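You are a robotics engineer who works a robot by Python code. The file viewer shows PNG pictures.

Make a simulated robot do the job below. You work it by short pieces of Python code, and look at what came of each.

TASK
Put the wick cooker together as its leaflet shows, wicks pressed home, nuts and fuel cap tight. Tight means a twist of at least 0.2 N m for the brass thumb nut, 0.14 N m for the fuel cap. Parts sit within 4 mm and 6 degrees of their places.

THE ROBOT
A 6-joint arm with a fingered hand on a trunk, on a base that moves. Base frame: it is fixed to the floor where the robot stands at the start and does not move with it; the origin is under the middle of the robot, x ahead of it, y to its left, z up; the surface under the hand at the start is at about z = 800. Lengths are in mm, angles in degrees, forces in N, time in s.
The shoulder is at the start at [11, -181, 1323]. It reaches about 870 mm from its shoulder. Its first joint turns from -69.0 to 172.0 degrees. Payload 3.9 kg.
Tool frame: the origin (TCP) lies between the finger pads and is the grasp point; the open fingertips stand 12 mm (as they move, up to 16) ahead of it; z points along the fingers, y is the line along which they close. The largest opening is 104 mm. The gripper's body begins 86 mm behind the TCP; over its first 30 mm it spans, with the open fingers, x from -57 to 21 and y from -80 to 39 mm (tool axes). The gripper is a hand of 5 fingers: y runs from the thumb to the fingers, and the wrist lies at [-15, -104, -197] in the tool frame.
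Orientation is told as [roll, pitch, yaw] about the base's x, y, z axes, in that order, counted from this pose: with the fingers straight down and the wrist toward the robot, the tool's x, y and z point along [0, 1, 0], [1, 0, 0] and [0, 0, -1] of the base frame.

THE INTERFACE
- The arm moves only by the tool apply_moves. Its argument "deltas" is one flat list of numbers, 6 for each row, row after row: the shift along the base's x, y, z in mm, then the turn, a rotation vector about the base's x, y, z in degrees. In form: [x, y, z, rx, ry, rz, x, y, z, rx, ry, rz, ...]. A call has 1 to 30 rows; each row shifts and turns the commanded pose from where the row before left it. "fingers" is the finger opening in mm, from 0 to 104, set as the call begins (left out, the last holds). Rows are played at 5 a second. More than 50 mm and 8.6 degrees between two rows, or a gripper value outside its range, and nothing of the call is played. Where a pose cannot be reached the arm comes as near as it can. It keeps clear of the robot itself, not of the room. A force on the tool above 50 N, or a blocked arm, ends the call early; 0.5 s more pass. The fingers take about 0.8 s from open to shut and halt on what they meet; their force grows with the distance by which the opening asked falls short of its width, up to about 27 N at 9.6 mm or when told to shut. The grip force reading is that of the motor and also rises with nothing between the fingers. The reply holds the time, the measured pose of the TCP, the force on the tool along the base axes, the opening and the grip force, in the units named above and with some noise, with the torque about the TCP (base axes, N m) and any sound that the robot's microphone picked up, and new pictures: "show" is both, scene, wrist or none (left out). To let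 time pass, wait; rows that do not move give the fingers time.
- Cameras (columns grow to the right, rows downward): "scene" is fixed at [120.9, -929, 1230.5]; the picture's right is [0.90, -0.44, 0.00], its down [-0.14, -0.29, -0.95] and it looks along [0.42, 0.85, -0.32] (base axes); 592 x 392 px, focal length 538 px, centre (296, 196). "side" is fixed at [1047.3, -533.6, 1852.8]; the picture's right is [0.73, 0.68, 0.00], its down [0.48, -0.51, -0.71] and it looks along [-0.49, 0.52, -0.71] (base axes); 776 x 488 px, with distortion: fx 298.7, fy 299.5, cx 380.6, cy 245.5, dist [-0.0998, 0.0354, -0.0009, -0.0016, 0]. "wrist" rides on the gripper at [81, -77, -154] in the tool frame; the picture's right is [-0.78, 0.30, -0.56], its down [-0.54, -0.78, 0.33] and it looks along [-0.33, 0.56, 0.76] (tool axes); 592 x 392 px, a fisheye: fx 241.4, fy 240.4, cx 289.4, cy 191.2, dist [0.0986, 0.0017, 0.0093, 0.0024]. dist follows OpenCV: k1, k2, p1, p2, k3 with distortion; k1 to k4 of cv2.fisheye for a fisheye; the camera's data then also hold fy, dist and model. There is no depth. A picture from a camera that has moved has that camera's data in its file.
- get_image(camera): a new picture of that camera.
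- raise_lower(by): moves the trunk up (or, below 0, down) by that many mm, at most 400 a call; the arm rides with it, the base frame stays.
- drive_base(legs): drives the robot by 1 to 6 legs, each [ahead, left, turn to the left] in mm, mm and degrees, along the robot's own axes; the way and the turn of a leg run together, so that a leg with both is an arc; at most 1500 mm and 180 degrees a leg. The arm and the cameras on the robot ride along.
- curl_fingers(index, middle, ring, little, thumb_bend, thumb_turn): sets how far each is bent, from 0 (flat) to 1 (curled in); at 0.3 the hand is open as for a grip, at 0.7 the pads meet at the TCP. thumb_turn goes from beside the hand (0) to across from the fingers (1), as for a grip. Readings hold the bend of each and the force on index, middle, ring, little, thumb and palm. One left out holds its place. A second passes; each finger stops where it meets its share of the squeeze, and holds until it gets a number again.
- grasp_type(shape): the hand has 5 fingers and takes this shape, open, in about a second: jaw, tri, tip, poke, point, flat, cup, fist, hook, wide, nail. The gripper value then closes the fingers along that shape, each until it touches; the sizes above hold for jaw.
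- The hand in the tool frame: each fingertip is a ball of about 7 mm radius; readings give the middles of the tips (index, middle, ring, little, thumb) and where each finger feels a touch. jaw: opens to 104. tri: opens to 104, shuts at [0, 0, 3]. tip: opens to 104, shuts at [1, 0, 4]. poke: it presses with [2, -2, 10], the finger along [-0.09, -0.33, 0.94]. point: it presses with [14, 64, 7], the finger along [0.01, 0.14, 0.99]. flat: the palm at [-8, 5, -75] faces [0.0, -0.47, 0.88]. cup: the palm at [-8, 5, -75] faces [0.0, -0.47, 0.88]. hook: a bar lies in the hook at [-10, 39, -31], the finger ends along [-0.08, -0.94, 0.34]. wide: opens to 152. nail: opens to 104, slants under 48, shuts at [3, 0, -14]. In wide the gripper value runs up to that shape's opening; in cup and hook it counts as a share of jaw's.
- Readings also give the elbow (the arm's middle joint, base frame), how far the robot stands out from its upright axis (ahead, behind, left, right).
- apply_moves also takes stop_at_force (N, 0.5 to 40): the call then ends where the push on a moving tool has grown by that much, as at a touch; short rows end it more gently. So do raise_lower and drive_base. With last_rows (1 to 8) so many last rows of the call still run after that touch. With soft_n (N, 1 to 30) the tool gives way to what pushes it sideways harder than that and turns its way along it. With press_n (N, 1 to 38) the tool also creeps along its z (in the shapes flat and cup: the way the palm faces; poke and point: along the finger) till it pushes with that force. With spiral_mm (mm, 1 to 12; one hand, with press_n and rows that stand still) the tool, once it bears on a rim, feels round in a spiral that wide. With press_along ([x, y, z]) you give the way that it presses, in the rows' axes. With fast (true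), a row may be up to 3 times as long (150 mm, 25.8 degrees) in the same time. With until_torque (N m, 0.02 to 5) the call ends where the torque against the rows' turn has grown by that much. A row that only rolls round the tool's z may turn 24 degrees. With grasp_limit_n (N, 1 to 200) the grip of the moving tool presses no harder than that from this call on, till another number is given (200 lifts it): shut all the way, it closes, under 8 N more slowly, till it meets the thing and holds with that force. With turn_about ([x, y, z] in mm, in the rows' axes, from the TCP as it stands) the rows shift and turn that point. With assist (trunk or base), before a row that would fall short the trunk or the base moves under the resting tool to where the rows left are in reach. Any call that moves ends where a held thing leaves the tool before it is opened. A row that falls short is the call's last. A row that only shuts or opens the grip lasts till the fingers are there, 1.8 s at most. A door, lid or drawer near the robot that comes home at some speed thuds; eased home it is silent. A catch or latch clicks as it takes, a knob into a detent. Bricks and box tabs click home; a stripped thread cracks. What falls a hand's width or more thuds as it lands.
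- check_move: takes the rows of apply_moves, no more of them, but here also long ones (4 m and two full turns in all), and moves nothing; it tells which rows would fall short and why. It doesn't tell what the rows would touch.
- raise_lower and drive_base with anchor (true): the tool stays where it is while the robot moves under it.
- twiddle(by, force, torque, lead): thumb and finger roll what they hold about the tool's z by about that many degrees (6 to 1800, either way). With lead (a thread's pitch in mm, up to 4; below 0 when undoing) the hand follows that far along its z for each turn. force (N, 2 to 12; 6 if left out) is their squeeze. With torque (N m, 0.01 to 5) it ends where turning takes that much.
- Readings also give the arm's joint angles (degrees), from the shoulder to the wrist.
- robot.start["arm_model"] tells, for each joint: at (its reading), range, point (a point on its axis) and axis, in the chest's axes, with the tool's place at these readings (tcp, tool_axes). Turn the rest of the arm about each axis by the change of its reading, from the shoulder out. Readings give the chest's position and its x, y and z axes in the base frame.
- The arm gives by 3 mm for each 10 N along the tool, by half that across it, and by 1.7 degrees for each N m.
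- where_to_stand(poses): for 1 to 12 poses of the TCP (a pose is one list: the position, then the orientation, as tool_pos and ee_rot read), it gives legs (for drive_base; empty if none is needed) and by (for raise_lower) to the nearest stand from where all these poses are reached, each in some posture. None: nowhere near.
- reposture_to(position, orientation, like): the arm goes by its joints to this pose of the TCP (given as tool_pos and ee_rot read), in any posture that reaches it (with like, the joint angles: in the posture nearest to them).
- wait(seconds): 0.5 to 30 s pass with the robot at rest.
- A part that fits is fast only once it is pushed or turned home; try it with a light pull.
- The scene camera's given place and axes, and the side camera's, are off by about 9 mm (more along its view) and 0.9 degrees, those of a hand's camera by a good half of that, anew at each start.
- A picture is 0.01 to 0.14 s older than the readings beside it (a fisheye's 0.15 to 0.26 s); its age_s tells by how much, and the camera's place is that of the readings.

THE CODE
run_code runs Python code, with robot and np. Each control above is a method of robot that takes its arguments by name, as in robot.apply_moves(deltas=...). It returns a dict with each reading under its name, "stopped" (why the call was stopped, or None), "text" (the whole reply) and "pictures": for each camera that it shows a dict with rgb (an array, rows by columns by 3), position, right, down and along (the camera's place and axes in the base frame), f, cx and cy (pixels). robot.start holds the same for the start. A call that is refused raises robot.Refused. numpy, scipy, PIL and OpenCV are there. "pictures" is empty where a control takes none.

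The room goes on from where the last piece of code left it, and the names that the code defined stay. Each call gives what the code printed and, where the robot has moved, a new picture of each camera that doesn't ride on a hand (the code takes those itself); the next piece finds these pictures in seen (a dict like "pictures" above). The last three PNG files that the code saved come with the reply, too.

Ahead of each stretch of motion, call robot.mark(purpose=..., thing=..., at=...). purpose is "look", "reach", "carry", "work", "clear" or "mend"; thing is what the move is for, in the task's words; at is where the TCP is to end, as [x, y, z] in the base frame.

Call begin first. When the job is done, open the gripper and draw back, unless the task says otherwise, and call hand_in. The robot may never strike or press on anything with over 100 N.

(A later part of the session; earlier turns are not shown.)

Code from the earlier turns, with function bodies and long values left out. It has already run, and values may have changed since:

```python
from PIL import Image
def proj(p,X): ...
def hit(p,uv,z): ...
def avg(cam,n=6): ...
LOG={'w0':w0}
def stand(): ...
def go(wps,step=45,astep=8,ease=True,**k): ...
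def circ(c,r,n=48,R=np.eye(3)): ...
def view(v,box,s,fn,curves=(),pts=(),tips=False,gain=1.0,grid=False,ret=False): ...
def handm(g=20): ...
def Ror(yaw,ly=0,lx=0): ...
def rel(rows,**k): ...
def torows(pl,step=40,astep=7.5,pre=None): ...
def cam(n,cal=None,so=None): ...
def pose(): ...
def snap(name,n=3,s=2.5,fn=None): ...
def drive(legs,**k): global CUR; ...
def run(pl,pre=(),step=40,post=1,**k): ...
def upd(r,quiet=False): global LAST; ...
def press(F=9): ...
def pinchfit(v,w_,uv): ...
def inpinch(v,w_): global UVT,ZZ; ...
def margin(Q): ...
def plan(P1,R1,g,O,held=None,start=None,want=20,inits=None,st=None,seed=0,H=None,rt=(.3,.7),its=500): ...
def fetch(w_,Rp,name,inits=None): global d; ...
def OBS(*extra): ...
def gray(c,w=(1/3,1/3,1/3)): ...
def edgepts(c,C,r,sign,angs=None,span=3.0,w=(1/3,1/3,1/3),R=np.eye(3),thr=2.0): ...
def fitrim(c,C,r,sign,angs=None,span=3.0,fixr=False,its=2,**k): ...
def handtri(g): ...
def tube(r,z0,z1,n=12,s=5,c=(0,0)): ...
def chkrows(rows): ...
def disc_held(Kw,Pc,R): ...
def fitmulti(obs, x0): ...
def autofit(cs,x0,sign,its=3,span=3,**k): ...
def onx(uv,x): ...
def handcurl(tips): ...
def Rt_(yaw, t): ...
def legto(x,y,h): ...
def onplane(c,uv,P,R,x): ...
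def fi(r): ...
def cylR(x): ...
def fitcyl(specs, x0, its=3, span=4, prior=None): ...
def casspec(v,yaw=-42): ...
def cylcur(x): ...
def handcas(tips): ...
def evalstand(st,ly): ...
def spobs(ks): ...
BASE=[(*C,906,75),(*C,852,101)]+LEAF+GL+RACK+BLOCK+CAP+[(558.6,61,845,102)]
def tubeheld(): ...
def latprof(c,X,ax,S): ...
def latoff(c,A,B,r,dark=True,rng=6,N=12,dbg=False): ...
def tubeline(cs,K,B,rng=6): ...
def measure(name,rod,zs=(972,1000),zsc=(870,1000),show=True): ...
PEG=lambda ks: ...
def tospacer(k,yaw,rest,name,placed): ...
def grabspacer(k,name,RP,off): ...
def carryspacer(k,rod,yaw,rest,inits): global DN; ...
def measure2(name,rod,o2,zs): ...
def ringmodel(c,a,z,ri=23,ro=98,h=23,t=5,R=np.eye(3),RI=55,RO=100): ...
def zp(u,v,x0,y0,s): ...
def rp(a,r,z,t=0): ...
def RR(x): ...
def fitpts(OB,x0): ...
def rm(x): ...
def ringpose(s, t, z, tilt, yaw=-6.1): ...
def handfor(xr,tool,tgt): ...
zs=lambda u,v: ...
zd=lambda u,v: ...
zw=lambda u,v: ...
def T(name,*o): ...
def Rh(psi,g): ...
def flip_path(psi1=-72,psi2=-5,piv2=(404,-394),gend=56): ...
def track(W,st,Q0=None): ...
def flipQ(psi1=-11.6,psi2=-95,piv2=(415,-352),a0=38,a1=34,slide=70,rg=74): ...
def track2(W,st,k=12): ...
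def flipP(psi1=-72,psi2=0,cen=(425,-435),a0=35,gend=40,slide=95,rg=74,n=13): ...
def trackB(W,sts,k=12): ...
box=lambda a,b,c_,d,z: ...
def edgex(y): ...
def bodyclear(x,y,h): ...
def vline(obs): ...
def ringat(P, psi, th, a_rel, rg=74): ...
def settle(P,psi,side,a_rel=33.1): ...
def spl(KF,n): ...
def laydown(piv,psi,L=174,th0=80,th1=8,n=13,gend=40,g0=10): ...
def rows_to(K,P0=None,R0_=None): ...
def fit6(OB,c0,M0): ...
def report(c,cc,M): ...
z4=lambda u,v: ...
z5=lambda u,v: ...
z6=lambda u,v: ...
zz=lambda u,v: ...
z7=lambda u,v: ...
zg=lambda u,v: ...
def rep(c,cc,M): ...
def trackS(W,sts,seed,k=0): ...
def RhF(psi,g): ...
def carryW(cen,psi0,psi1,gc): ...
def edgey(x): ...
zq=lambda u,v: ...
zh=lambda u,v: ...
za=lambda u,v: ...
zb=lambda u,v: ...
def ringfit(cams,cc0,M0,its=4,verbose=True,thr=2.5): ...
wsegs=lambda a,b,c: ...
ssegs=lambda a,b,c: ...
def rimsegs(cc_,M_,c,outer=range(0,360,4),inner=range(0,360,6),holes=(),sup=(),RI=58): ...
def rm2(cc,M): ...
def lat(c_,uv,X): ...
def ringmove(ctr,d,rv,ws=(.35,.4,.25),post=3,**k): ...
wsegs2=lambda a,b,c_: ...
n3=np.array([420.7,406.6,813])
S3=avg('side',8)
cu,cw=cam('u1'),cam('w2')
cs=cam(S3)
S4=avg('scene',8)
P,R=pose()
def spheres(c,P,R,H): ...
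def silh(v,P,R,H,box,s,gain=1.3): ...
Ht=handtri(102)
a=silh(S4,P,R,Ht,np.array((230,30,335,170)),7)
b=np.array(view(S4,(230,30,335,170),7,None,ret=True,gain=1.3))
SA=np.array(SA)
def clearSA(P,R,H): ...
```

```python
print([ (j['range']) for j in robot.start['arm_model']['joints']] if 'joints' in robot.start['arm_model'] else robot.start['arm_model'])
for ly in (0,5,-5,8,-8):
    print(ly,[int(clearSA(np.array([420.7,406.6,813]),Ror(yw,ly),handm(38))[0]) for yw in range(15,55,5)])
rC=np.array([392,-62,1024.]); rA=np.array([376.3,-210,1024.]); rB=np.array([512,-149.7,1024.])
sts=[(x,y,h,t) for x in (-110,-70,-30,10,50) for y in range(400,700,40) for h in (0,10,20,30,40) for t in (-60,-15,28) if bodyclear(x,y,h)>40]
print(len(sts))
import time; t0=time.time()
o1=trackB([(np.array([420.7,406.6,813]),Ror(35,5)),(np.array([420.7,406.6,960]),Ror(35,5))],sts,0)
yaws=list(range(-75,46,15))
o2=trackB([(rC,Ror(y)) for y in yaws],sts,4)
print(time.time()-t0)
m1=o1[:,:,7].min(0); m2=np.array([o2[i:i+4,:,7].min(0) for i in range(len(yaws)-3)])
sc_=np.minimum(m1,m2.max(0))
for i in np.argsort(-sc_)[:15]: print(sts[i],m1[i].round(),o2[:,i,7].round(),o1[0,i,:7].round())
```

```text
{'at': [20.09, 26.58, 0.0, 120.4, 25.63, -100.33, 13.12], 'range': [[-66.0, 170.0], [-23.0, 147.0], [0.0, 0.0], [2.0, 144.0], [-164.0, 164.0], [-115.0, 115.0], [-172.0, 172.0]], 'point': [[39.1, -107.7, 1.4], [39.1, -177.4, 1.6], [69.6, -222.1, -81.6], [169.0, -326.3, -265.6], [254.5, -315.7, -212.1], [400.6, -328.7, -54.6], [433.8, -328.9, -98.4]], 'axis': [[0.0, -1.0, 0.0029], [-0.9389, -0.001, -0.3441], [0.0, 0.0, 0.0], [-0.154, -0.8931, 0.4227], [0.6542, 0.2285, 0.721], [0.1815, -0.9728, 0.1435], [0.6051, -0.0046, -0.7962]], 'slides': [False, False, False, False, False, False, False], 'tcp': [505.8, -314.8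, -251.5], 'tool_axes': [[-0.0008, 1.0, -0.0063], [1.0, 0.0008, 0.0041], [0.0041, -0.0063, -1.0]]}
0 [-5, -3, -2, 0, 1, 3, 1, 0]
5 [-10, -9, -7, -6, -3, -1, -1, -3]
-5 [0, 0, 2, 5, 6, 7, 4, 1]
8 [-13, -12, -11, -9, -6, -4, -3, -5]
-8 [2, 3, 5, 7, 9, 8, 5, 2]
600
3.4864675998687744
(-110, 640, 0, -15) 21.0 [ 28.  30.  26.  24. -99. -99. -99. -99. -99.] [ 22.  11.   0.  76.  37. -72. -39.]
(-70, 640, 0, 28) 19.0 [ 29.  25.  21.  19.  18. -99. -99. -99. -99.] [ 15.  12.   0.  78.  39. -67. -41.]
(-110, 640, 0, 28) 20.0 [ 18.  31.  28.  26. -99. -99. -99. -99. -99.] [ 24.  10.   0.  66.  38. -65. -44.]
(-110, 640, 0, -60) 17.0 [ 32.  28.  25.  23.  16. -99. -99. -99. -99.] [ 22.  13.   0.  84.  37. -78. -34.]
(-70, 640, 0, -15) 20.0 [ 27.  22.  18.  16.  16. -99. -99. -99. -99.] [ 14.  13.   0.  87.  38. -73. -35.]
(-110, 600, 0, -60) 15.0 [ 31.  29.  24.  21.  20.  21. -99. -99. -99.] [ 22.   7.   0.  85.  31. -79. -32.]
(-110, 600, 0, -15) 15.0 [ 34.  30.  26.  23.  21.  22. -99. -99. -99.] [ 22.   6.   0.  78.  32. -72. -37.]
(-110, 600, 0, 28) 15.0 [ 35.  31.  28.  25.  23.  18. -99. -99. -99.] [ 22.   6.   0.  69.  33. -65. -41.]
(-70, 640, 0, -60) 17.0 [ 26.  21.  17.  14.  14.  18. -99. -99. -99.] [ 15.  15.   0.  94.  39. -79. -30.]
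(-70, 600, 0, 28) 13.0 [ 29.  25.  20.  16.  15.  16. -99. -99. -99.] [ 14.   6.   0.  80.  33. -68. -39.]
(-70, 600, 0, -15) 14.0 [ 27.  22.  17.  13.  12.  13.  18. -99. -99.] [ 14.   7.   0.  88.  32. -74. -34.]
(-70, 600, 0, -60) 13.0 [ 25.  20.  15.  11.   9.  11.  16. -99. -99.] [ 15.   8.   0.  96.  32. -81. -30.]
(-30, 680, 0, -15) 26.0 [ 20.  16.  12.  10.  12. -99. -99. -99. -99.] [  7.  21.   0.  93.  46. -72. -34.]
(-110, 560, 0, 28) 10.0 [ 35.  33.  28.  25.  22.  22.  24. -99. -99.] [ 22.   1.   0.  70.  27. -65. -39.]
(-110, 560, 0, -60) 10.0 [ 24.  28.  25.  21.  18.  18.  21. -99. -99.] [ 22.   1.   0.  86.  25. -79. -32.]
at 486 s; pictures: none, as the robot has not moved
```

```python
RINGO=(426.5,-140.3,1034,101)
O=[o for o in BASE[:-1] if o[:2] not in((560,-250),(545,-335))]+[RINGO,(585,-203,881,27),(620,-258,880,45)]
Rn=Ror(36,-5)
tgt=(-102,592,5.3); st=stand()
d=np.array([tgt[0]-st[0],tgt[1]-st[1],0])
P1=np.array([420.7,412,965])-d
pl=plan(P1,Rn,102,O,H=handtri(102)[::3],inits=[([440,-90,1130],[415,120,1090])],want=25)
rows=torows(pl,40); print(len(rows)); print(chkrows(rows)); print(np.round(np.cumsum(rows,0)[:,:3]+pose()[0]))
print(legto(*tgt))
```

```text
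plan: length 451 shortfall 0.0 reach margin 8 zmax 1092 [  9  20  29  34  32  25  40  62  88 129 103  70]
17
every row is in reach
[[ 445. -175. 1080.]
 [ 443. -147. 1089.]
 [ 441. -124. 1092.]
 [ 439. -103. 1092.]
 [ 437.  -82. 1089.]
 [ 435.  -60. 1085.]
 [ 433.  -38. 1079.]
 [ 431.  -16. 1071.]
 [ 429.    8. 1062.]
 [ 427.   33. 1052.]
 [ 425.   59. 1041.]
 [ 422.   88. 1028.]
 [ 420.  120. 1013.]
 [ 418.  155.  997.]
 [ 415.  190.  981.]
 [ 412.  215.  970.]
 [ 410.  227.  965.]]
[28.060004475133606, 183.3921376418724, 0.0]
at 486 s; pictures: scene, side
```

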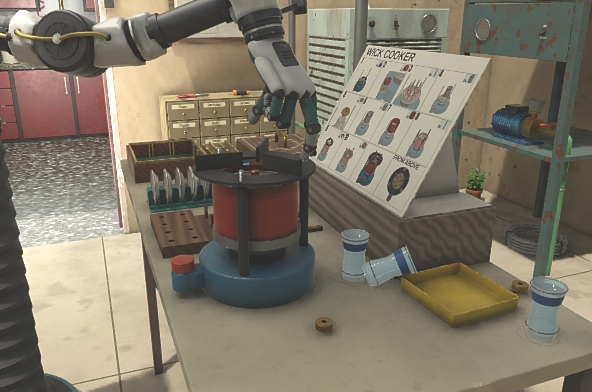

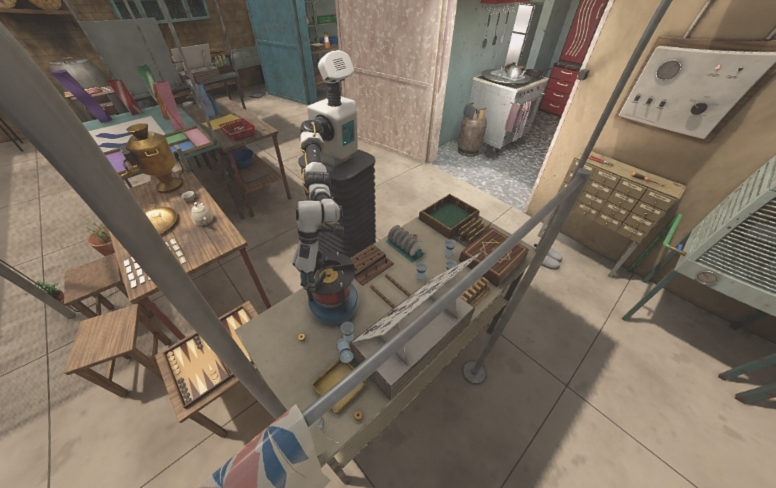

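```python
P,R=pose()
pl=plan(P1,Rn,102,O,H=handtri(102)[::3],inits=[([440,-90,1140],[415,120,1100])],want=35,start=(P+[0,0,15],R))
if pl['ok']:
    robot.mark(purpose='reach',thing='brass thumb nut',at=[421,407,813])
    r=run(pl,pre=[[0,0,15]],post=0)
    if r and not r['stopped']:
        r=upd(robot.grasp_type(shape='tip')); fi(r)
        snap('i1',fn='a.png',s=2)
```

```text
plan: length 454 shortfall 0.0 reach margin 8 zmax 1101 [ 22  31  38  42  41  35  51  73  95 132 111  75]
t 490.3 P [410.2, 226.7, 966.0] rpy [-4.8, -0.1, 35.8] F [-0.3, -0.4, 0.5] M [-0.02, 0.01, -0.01] gap 101.5 gf 0.0 heard None stop 
t 491.2 P [411.2, 227.0, 965.7] rpy [-4.8, -0.2, 35.8] F [-0.4, -0.8, 0.1] M [-0.03, 0.0, -0.02] gap 92.6 gf 0.0 heard None stop 
  tips [[-0.5, 57.7, 2.5], [-8.7, -3.8, -45.0], [-25.0, -6.7, -55.8], [-37.4, -8.3, -62.2], [-0.6, -58.7, 2.3]] 
  f [0.1, 0.0, 0.0, 0.1, 0.1, 0.0] touch None bend [0.31, 0.92, 0.95, 0.96, 0.33, 0.97] meanF None
at 492 s; pictures: scene, side, a.png
```

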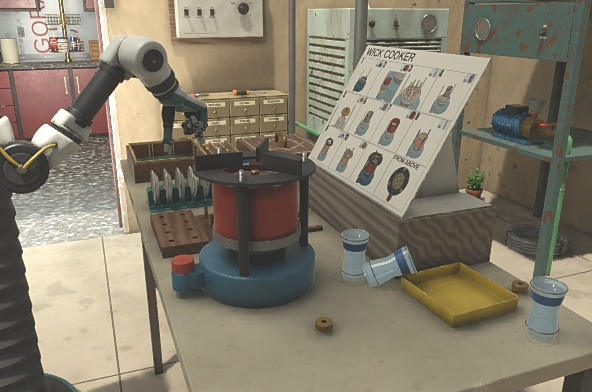

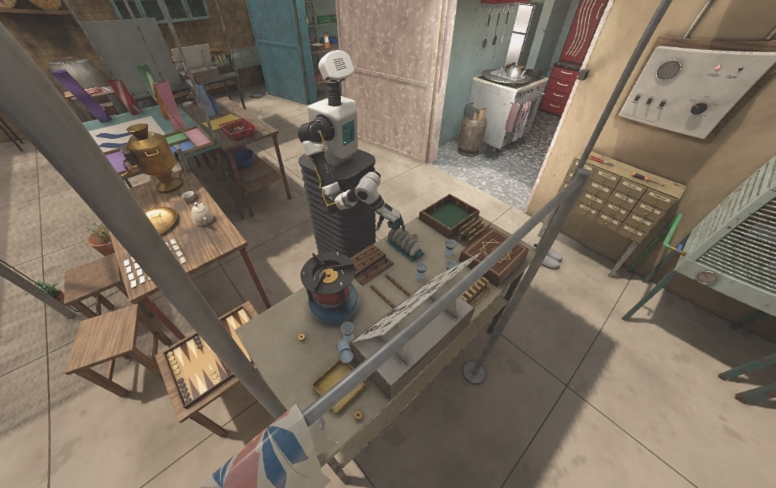

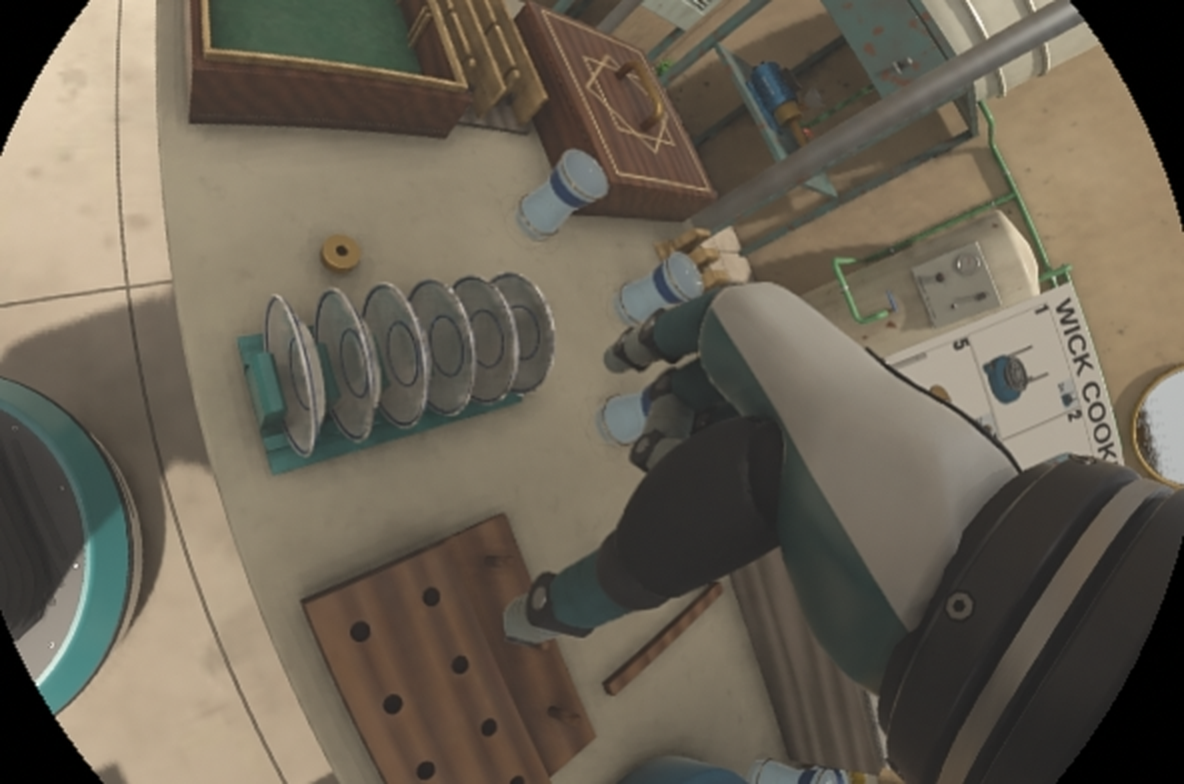

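```python
r=drive([legto(*tgt)])
snap('i2',fn='a.png',s=2)
def nutfit(v,guess,z=813,r=12.8,dbg=None,s=12):
    c=cam(v); uv=proj(c,[guess[0],guess[1],z])[0]
    if dbg: view(v,(uv[0]-35,uv[1]-35,uv[0]+35,uv[1]+35),s,dbg,curves=[circ([guess[0],guess[1],z],r),circ([guess[0],guess[1],z],4.5)])
    return uv
print(nutfit('i2',n3,dbg='b.png'), nutfit('i1',n3,dbg='c.png'))
```

```text
t 496.1 P [422.1, 410.8, 966.2] rpy [-4.9, 0.0, 35.8] F [1.2, 0.9, 0.4] M [-0.01, 0.0, -0.02] gap 92.5 gf 0.1 heard None stop 
(-97.0, 586.7, 5.2, -63.299999999999955)
[214.9 254.1] [169.8 125.3]
at 497 s; pictures: scene, side, a.png, b.png, c.png
```

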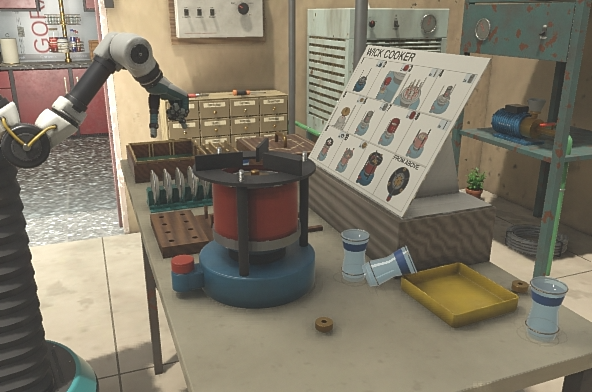

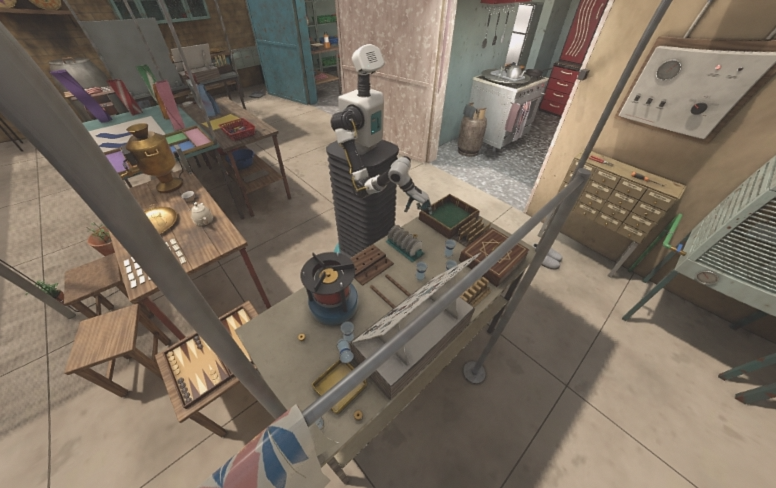

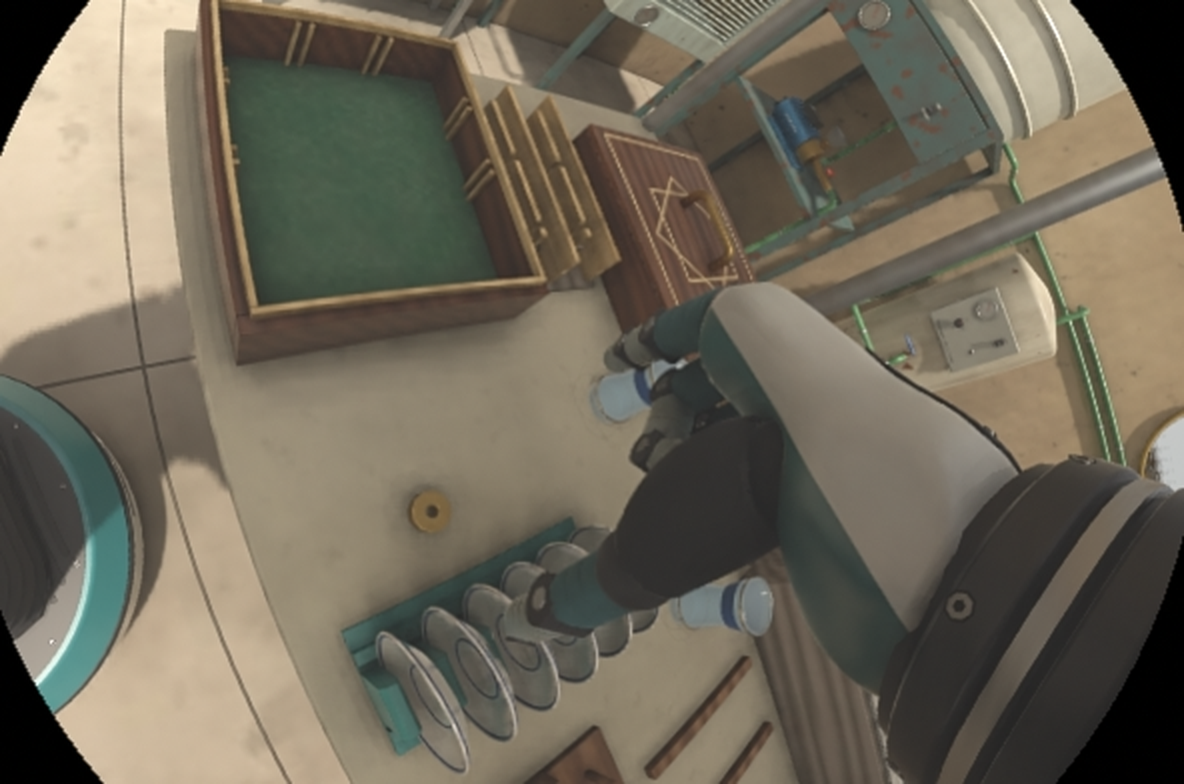

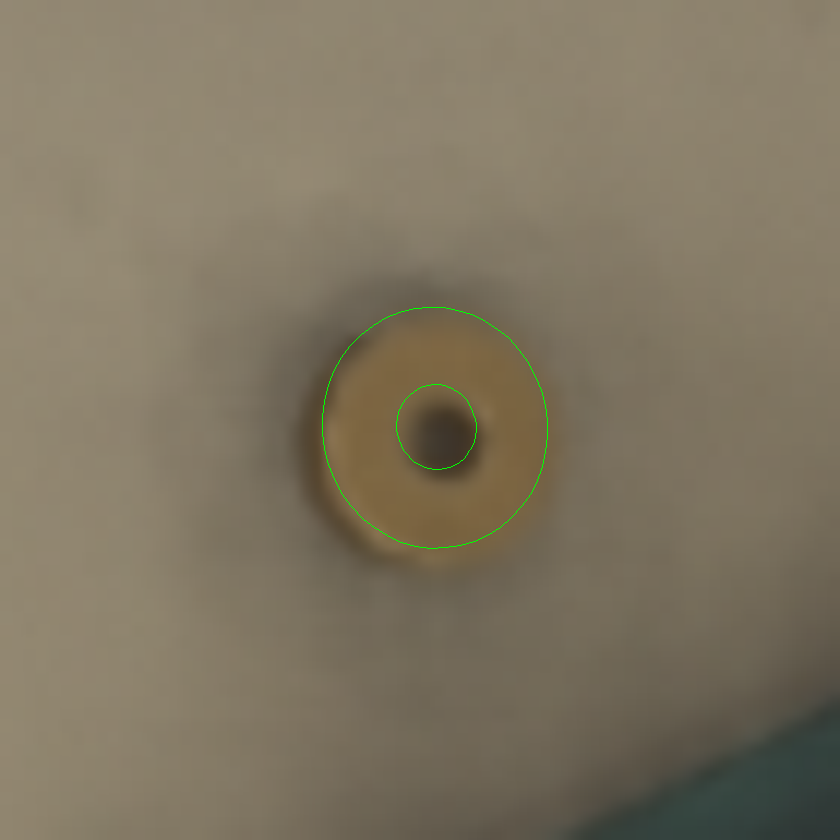

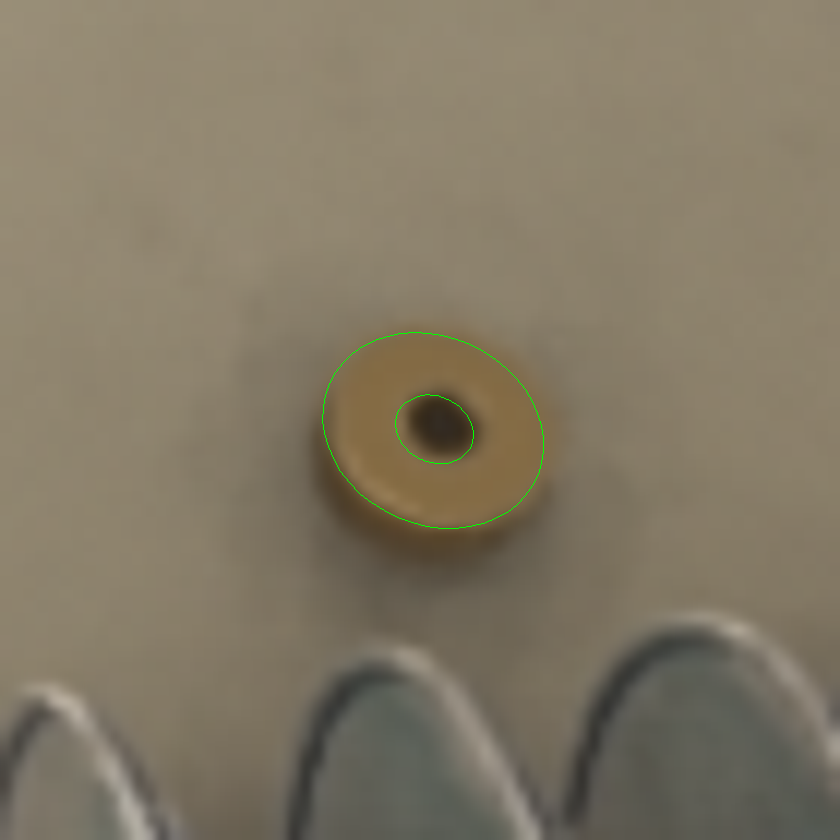

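```python
X=T('nut3',(cam('i2'),zp(446,440,179,219,12)),(cam('i1'),zp(441,424,134,90,12)))
n3=hit(cam('i2'),zp(446,440,179,219,12),813); print(n3, cam('i2')['tool'][0], pose()[0])
PM=np.array([0.0,-1.0,3.6])
Pg=np.r_[n3[:2],809.3]-Rn@PM; print(Pg)
r=go([(Pg+[0,3,45],Rn)],step=35,fingers=38,grasp_limit_n=10); fi(r)
rel([[0,0,0]]) if False else None
snap('i3',fn='a.png',s=2); print(nutfit('i3',n3,dbg='b.png'))
```

```text
nut3 [419.9 405.3 816.5] [[0.2, -0.1], [-0.2, 0.1]]
[421.  404.9 813. ] [422.5 410.5 965.8] [422.1 410.8 966.2]
[421.6 405.8 812.9]
t 500.2 P [420.6, 410.3, 859.2] rpy [-5.0, 0.0, 35.9] F [-0.6, -0.6, 0.6] M [-0.02, 0.02, 0.0] gap 44.1 gf 0.1 heard None stop 
  tips [[-0.3, 25.9, 4.1], [-7.8, -3.3, -46.7], [-25.0, -6.7, -55.8], [-37.4, -8.3, -62.2], [0.0, -32.7, 2.7]] 
  f [0.0, 0.1, 0.0, 0.0, 0.0, 0.0] touch None bend [0.55, 0.93, 0.95, 0.96, 0.5, 1.0] meanF None
[261.3 246.2]
at 500 s; pictures: scene, side, a.png, b.png
```

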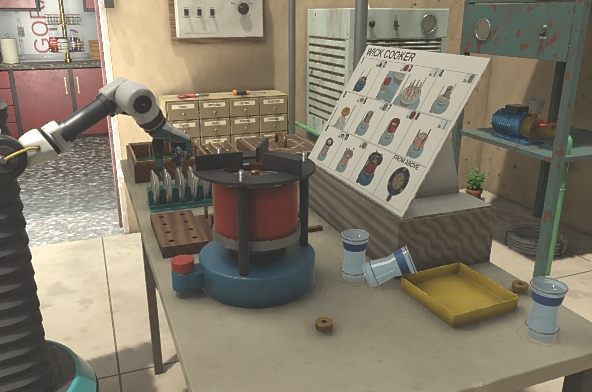

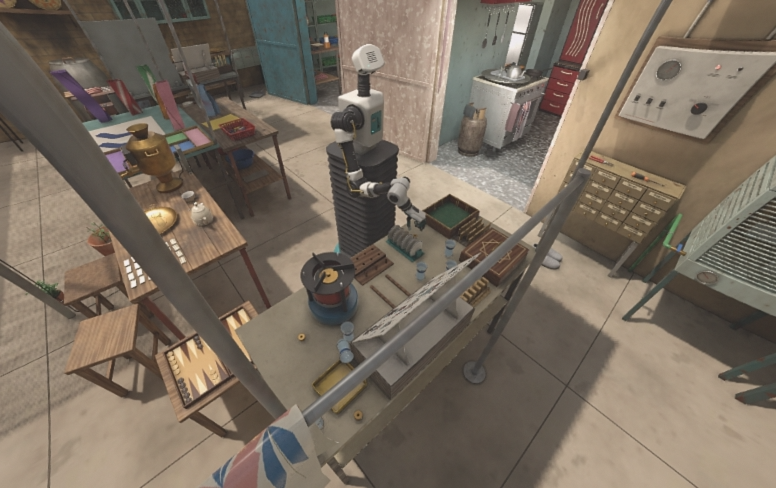

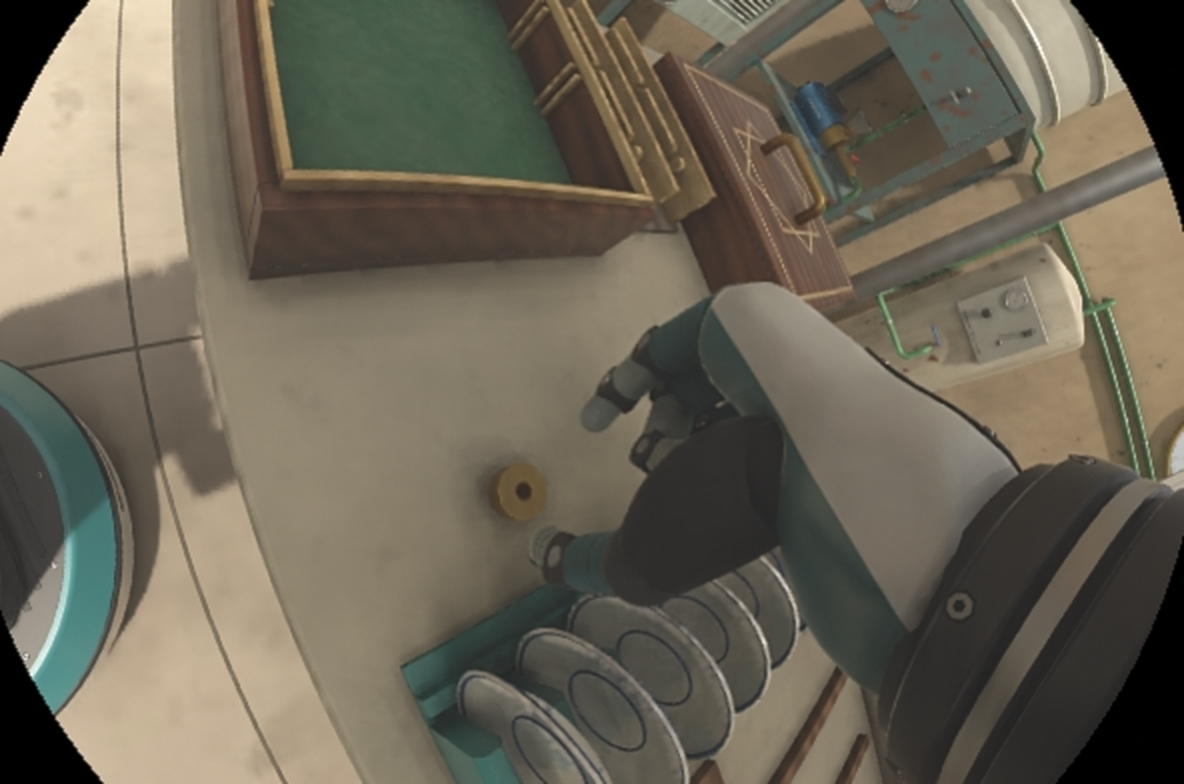

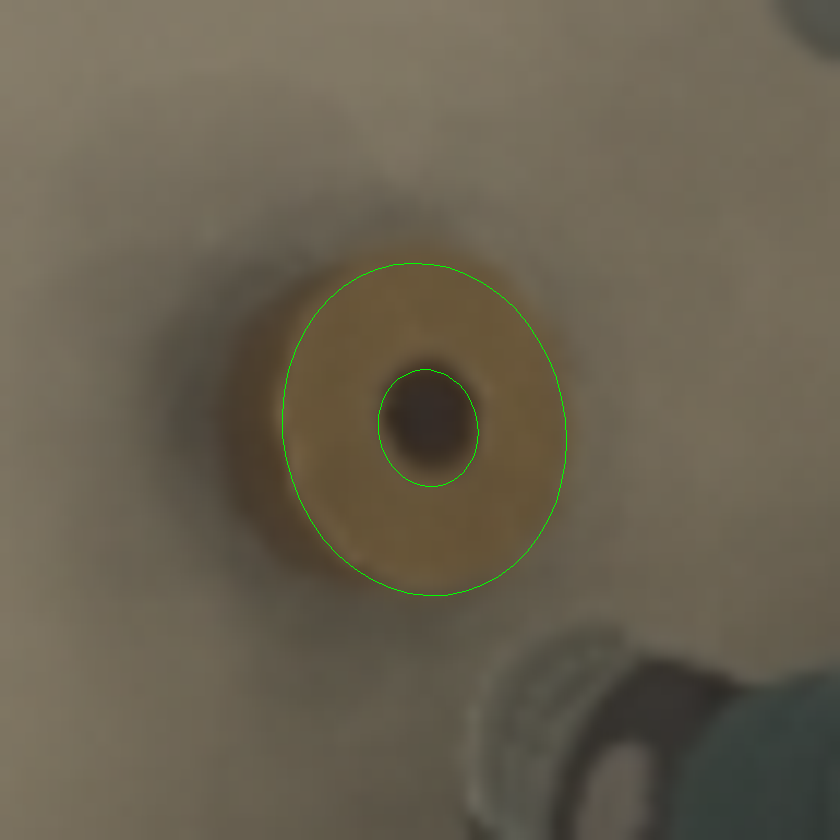

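```python
X=T('nut3',(cam('i2'),zp(446,440,179,219,12)),(cam('i1'),zp(441,424,134,90,12)),(cam('i3'),zp(430,417,226,211,12)))
n3=hit(cam('i3'),zp(430,417,226,211,12),813.5); print(n3, cam('i3')['tool'][0], pose()[0])
PM=np.array([0.0,-1.5,3.6])
Pg=np.r_[n3[:2],809.5]-Rn@PM; print(Pg)
P=0.5*(pose()[0]+cam('i3')['tool'][0]); d=Pg-P; print(d)
rows=[d*[.3,.2,.3],d*[.3,.3,.3],d*[.3,.3,.25],d*[.1,.2,.15]]
r=rel(rows,stop_at_force=4); fi(r)
snap('i4',fn='a.png',s=2); print(nutfit('i4',n3,dbg='b.png'))
```

```text
nut3 [420.2 405.7 815.5] [[-0.0, -0.4], [-0.2, 0.1], [0.4, 0.3]]
[421.2 405.7 813.5] [421.1 410.2 858.8] [420.6 410.3 859.2]
[422.2 406.8 813.1]
[  1.4  -3.4 -45.9]
t 502.6 P [421.8, 405.7, 814.1] rpy [-5.0, 0.0, 35.8] F [0.3, -0.1, 0.3] M [0.03, -0.03, 0.04] gap 37.8 gf 0.1 heard None stop 
  tips [[-0.3, 25.9, 4.1], [-8.2, -3.6, -47.0], [-24.7, -7.7, -55.3], [-37.4, -8.3, -62.2], [-0.1, -27.0, 2.8]] 
  f [0.3, 0.0, 0.0, 0.0, 0.0, 0.0] touch [[2.8, 28.9, 12.5], None, None, None, None] bend [0.55, 0.93, 0.95, 0.96, 0.55, 1.0] meanF None
[288.6 234.6]
at 503 s; pictures: scene, side, a.png, b.png
```

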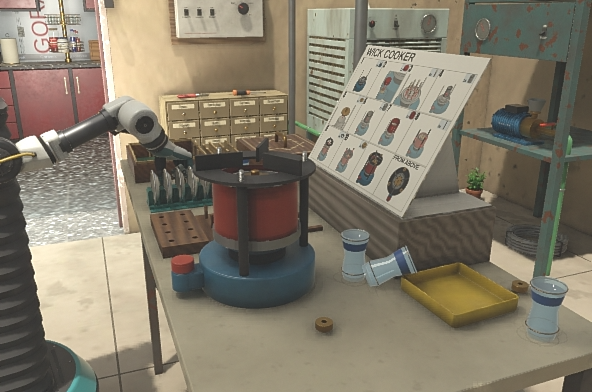

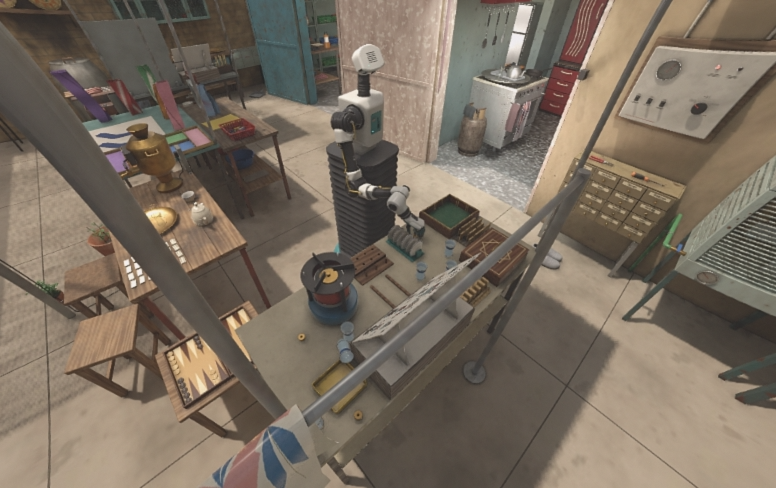

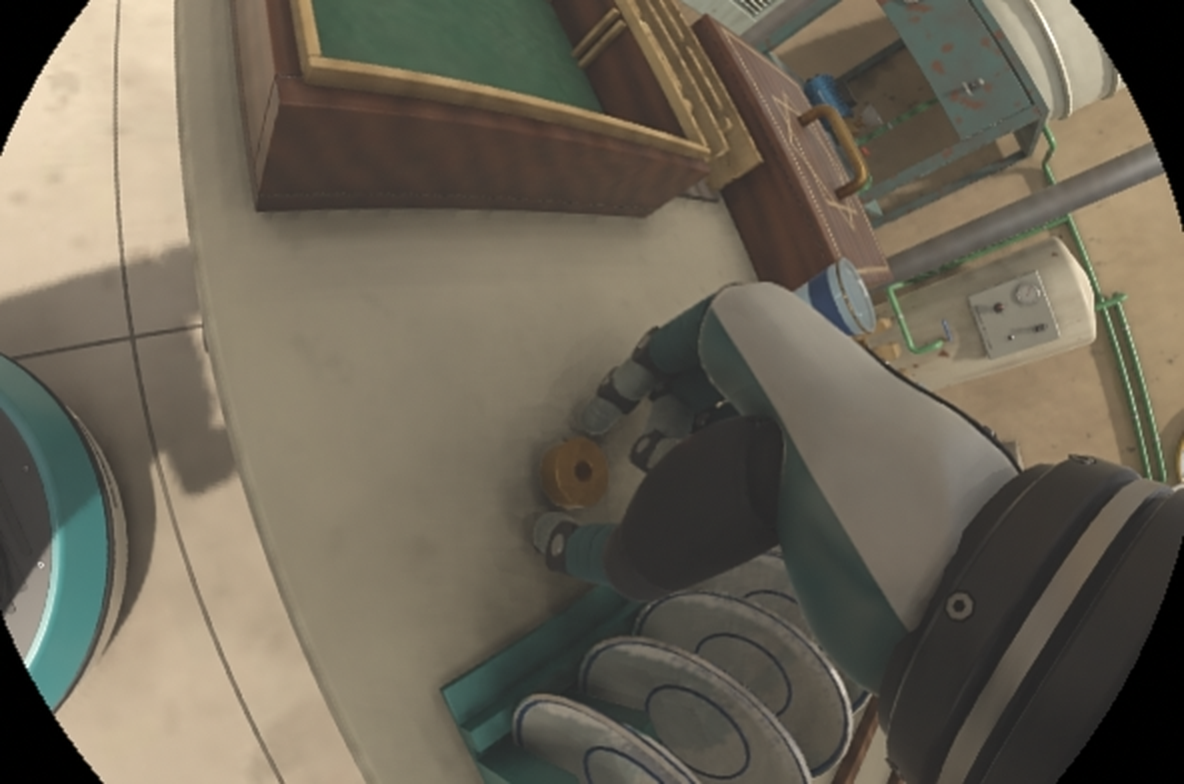

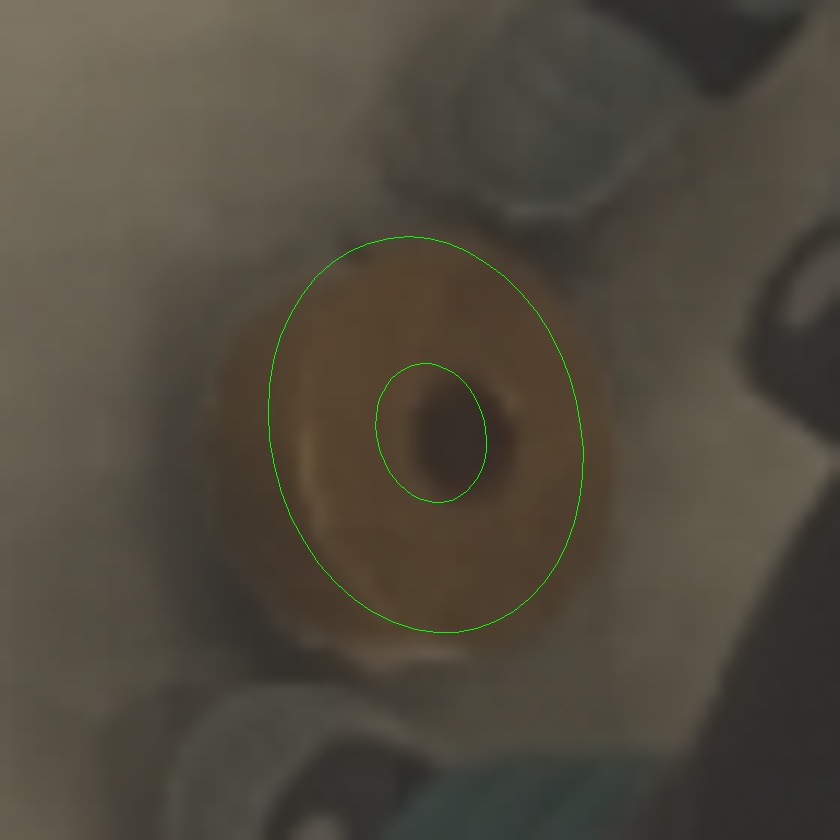

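```python
ob=[(cam('i2'),zp(446,440,179,219,12)),(cam('i1'),zp(441,424,134,90,12)),(cam('i3'),zp(430,417,226,211,12)),(cam('i4'),zp(465,436,253,199,12))]
X=T('all',*ob); X2=T('i2-4',ob[0],ob[2],ob[3])
c4=cam('i4'); Pt,Rt=c4['tool']; print(Pt,pose()[0])
for z in (812,813.5,815,816.5): 
    h=hit(c4,ob[3][1],z); print(z,h.round(1),(Rt.T@(h-Pt)).round(1))
h=hit(c4,ob[3][1],814.5)
view('i4',(250,190,330,290),10,'a.png',curves=[circ(h,13),circ(h-[0,0,12],13)],tips=True,gain=2.2)
view('i4',(250,190,330,290),10,'b.png',gain=2.2)
```

```text
all [420.  405.5 816.4] [[0.1, -0.2], [-0.2, -0.1], [0.8, 0.4], [-0.9, -0.0]]
i2-4 [418.7 405.9 818.4] [[-0.2, -0.2], [0.8, 0.4], [-0.6, -0.2]]
[423.2 405.7 813.3] [421.8 405.7 814.1]
812 [424.4 404.2 812. ] [-1.8  0.1  1.4]
813.5 [423.2 404.5 813.5] [-1.  -0.7 -0.2]
815 [421.9 404.8 815. ] [-0.1 -1.5 -1.7]
816.5 [420.7 405.1 816.5] [ 0.7 -2.4 -3.3]
at 503 s; pictures: a.png, b.png
```

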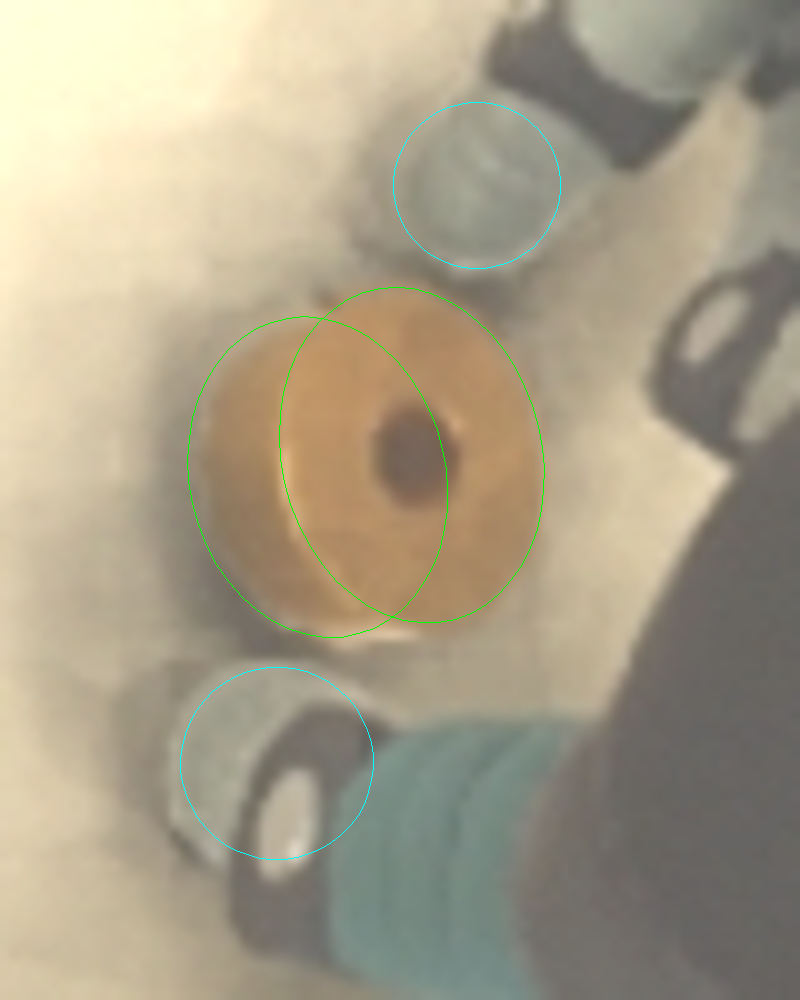

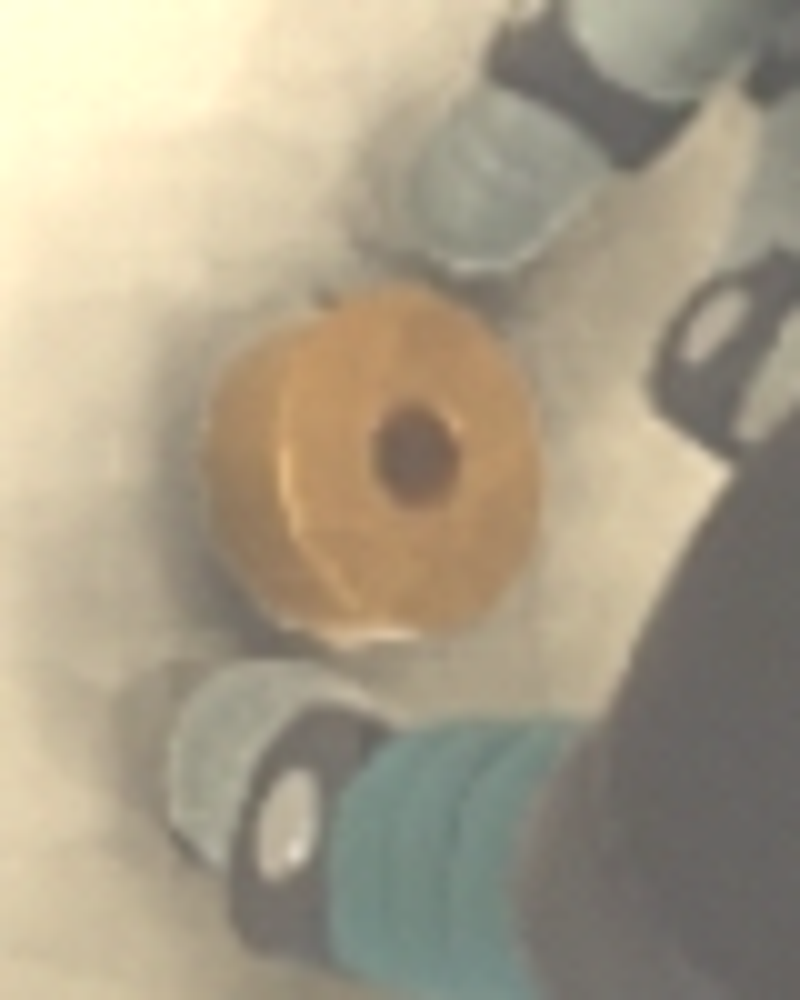

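```python
S5=avg('scene',16)
n1=np.array([455,-325.5,813])
u=proj(cam(S5),n1)[0]
view(S5,(u[0]-20,u[1]-15,u[0]+20,u[1]+20),24,'a.png',gain=1.5)
view(S5,(u[0]-20,u[1]-15,u[0]+20,u[1]+20),24,'b.png',gain=1.5,curves=[circ(n1,13),circ(n1-[0,0,12],13)])
best=[]
for k in LOG:
    try:
        c=cam(k)
        for nn in ([447,-318,810],[808.5,-372.5,810]):
            uv=proj(c,nn)[0]; d=c['position']-nn
            if 25<uv[0]<567 and 25<uv[1]<367: best.append((np.degrees(np.arctan2(d[2],np.hypot(*d[:2]))).round(),int(np.linalg.norm(d)),k,nn[0]))
    except Exception as e: pass
print(sorted(best)[:25])
```

```text
[(np.float64(8.0), 741, 'v2', 808.5), (np.float64(9.0), 818, 'p1', 808.5), (np.float64(9.0), 1007, 'w4', 808.5), (np.float64(9.0), 1007, 'w5', 808.5), (np.float64(10.0), 747, 'v1', 808.5), (np.float64(10.0), 895, 'w4', 447), (np.float64(10.0), 895, 'w5', 447), (np.float64(12.0), 597, 'f6', 808.5), (np.float64(13.0), 471, 'v2', 447), (np.float64(13.0), 855, 'm2', 808.5), (np.float64(13.0), 1024, 'w3', 808.5), (np.float64(14.0), 803, 'k2', 808.5), (np.float64(14.0), 811, 'n2', 808.5), (np.float64(15.0), 480, 'v1', 447), (np.float64(15.0), 833, 'u2', 808.5), (np.float64(15.0), 865, 'm1', 808.5), (np.float64(15.0), 915, 'w3', 447), (np.float64(16.0), 811, 'k1', 808.5), (np.float64(16.0), 819, 'n1', 808.5), (np.float64(17.0), 778, 'z2', 808.5), (np.float64(17.0), 849, 'z11', 808.5), (np.float64(18.0), 625, 'm2', 447), (np.float64(18.0), 672, 'w8', 808.5), (np.float64(18.0), 821, 'k3', 808.5), (np.float64(18.0), 825, 'z7', 808.5)]
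at 503 s; pictures: a.png, b.png
```

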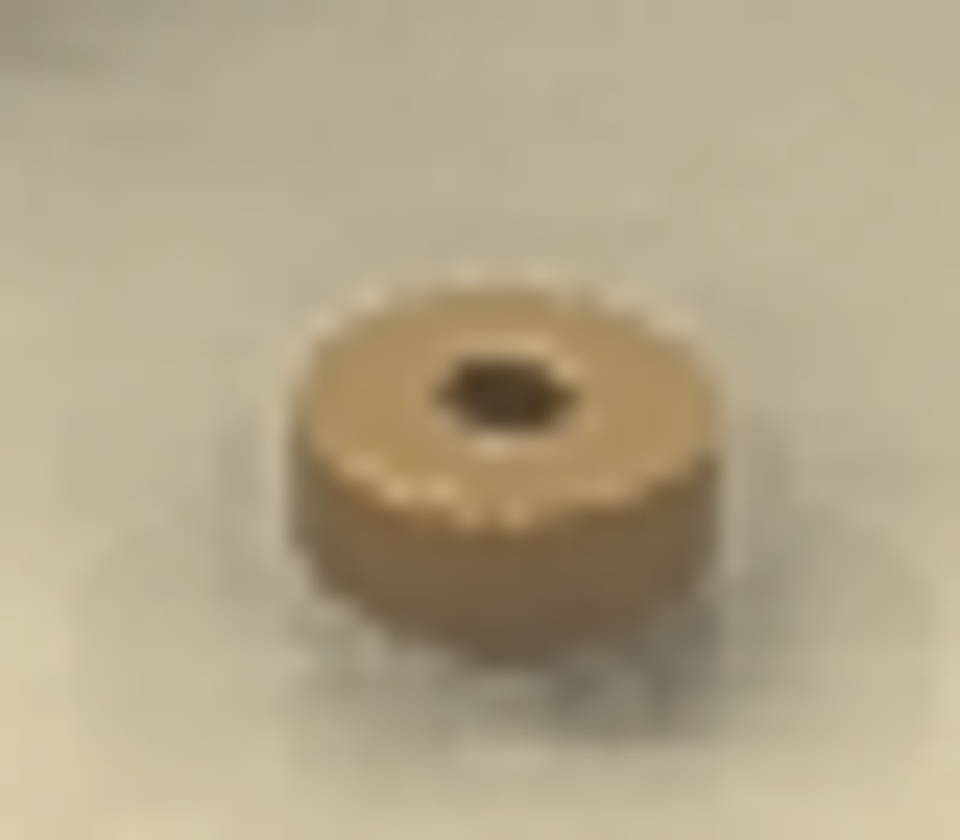

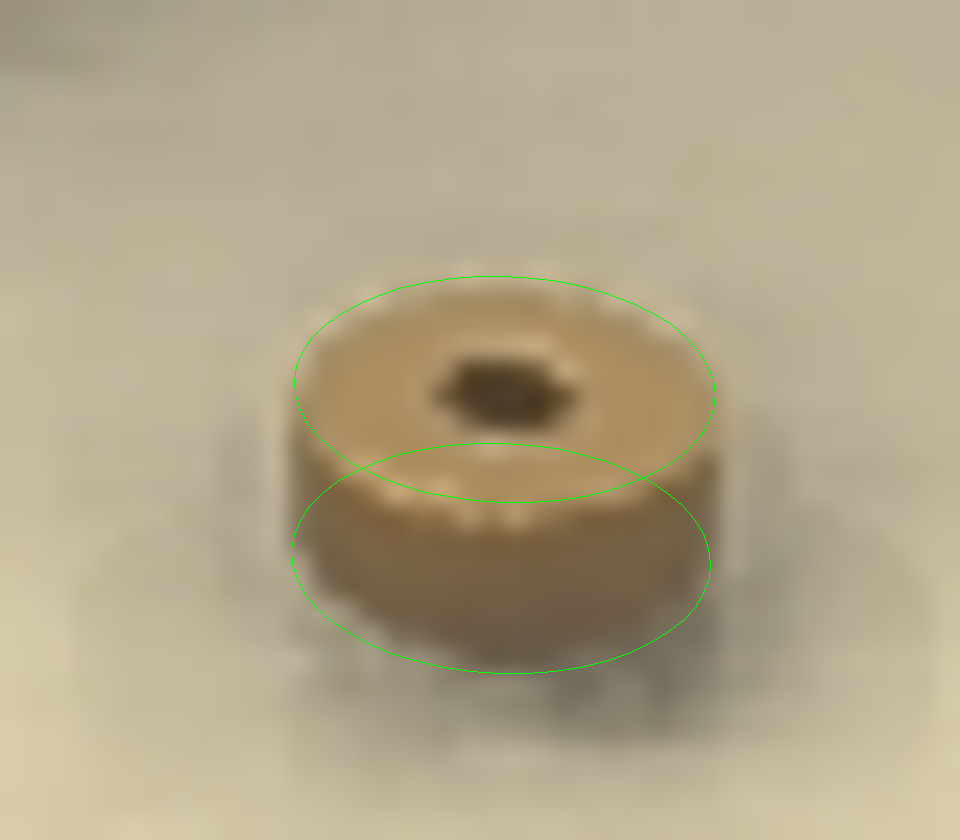

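```python
r=rel([[0,0,0.6]]+[[0,0,0]]*4,fingers=0,grasp_limit_n=10); fi(r)
snap('i5'); view('i5',(250,190,330,290),10,'a.png',tips=True,gain=2.2)
```

```text
t 504.8 P [421.8, 405.5, 814.3] rpy [-5.0, 0.0, 35.8] F [-0.3, -0.5, 0.3] M [0.05, -0.01, 0.0] gap 20.9 gf 4.6 heard None stop 
  tips [[-0.2, 17.1, 3.9], [-7.9, -3.3, -57.3], [-25.3, -5.9, -64.7], [-35.4, -6.1, -69.1], [-0.1, -19.6, 3.7]] 
  f [4.4, 0.1, 0.0, 0.0, 3.9, 0.1] touch [[-0.1, 13.5, 5.7], None, None, None, [0.3, -14.3, 3.2]] bend [0.61, 1.0, 1.0, 1.0, 0.61, 1.0] meanF [-0.29, -0.13, 0.53]
at 505 s; pictures: scene, side, a.png
```

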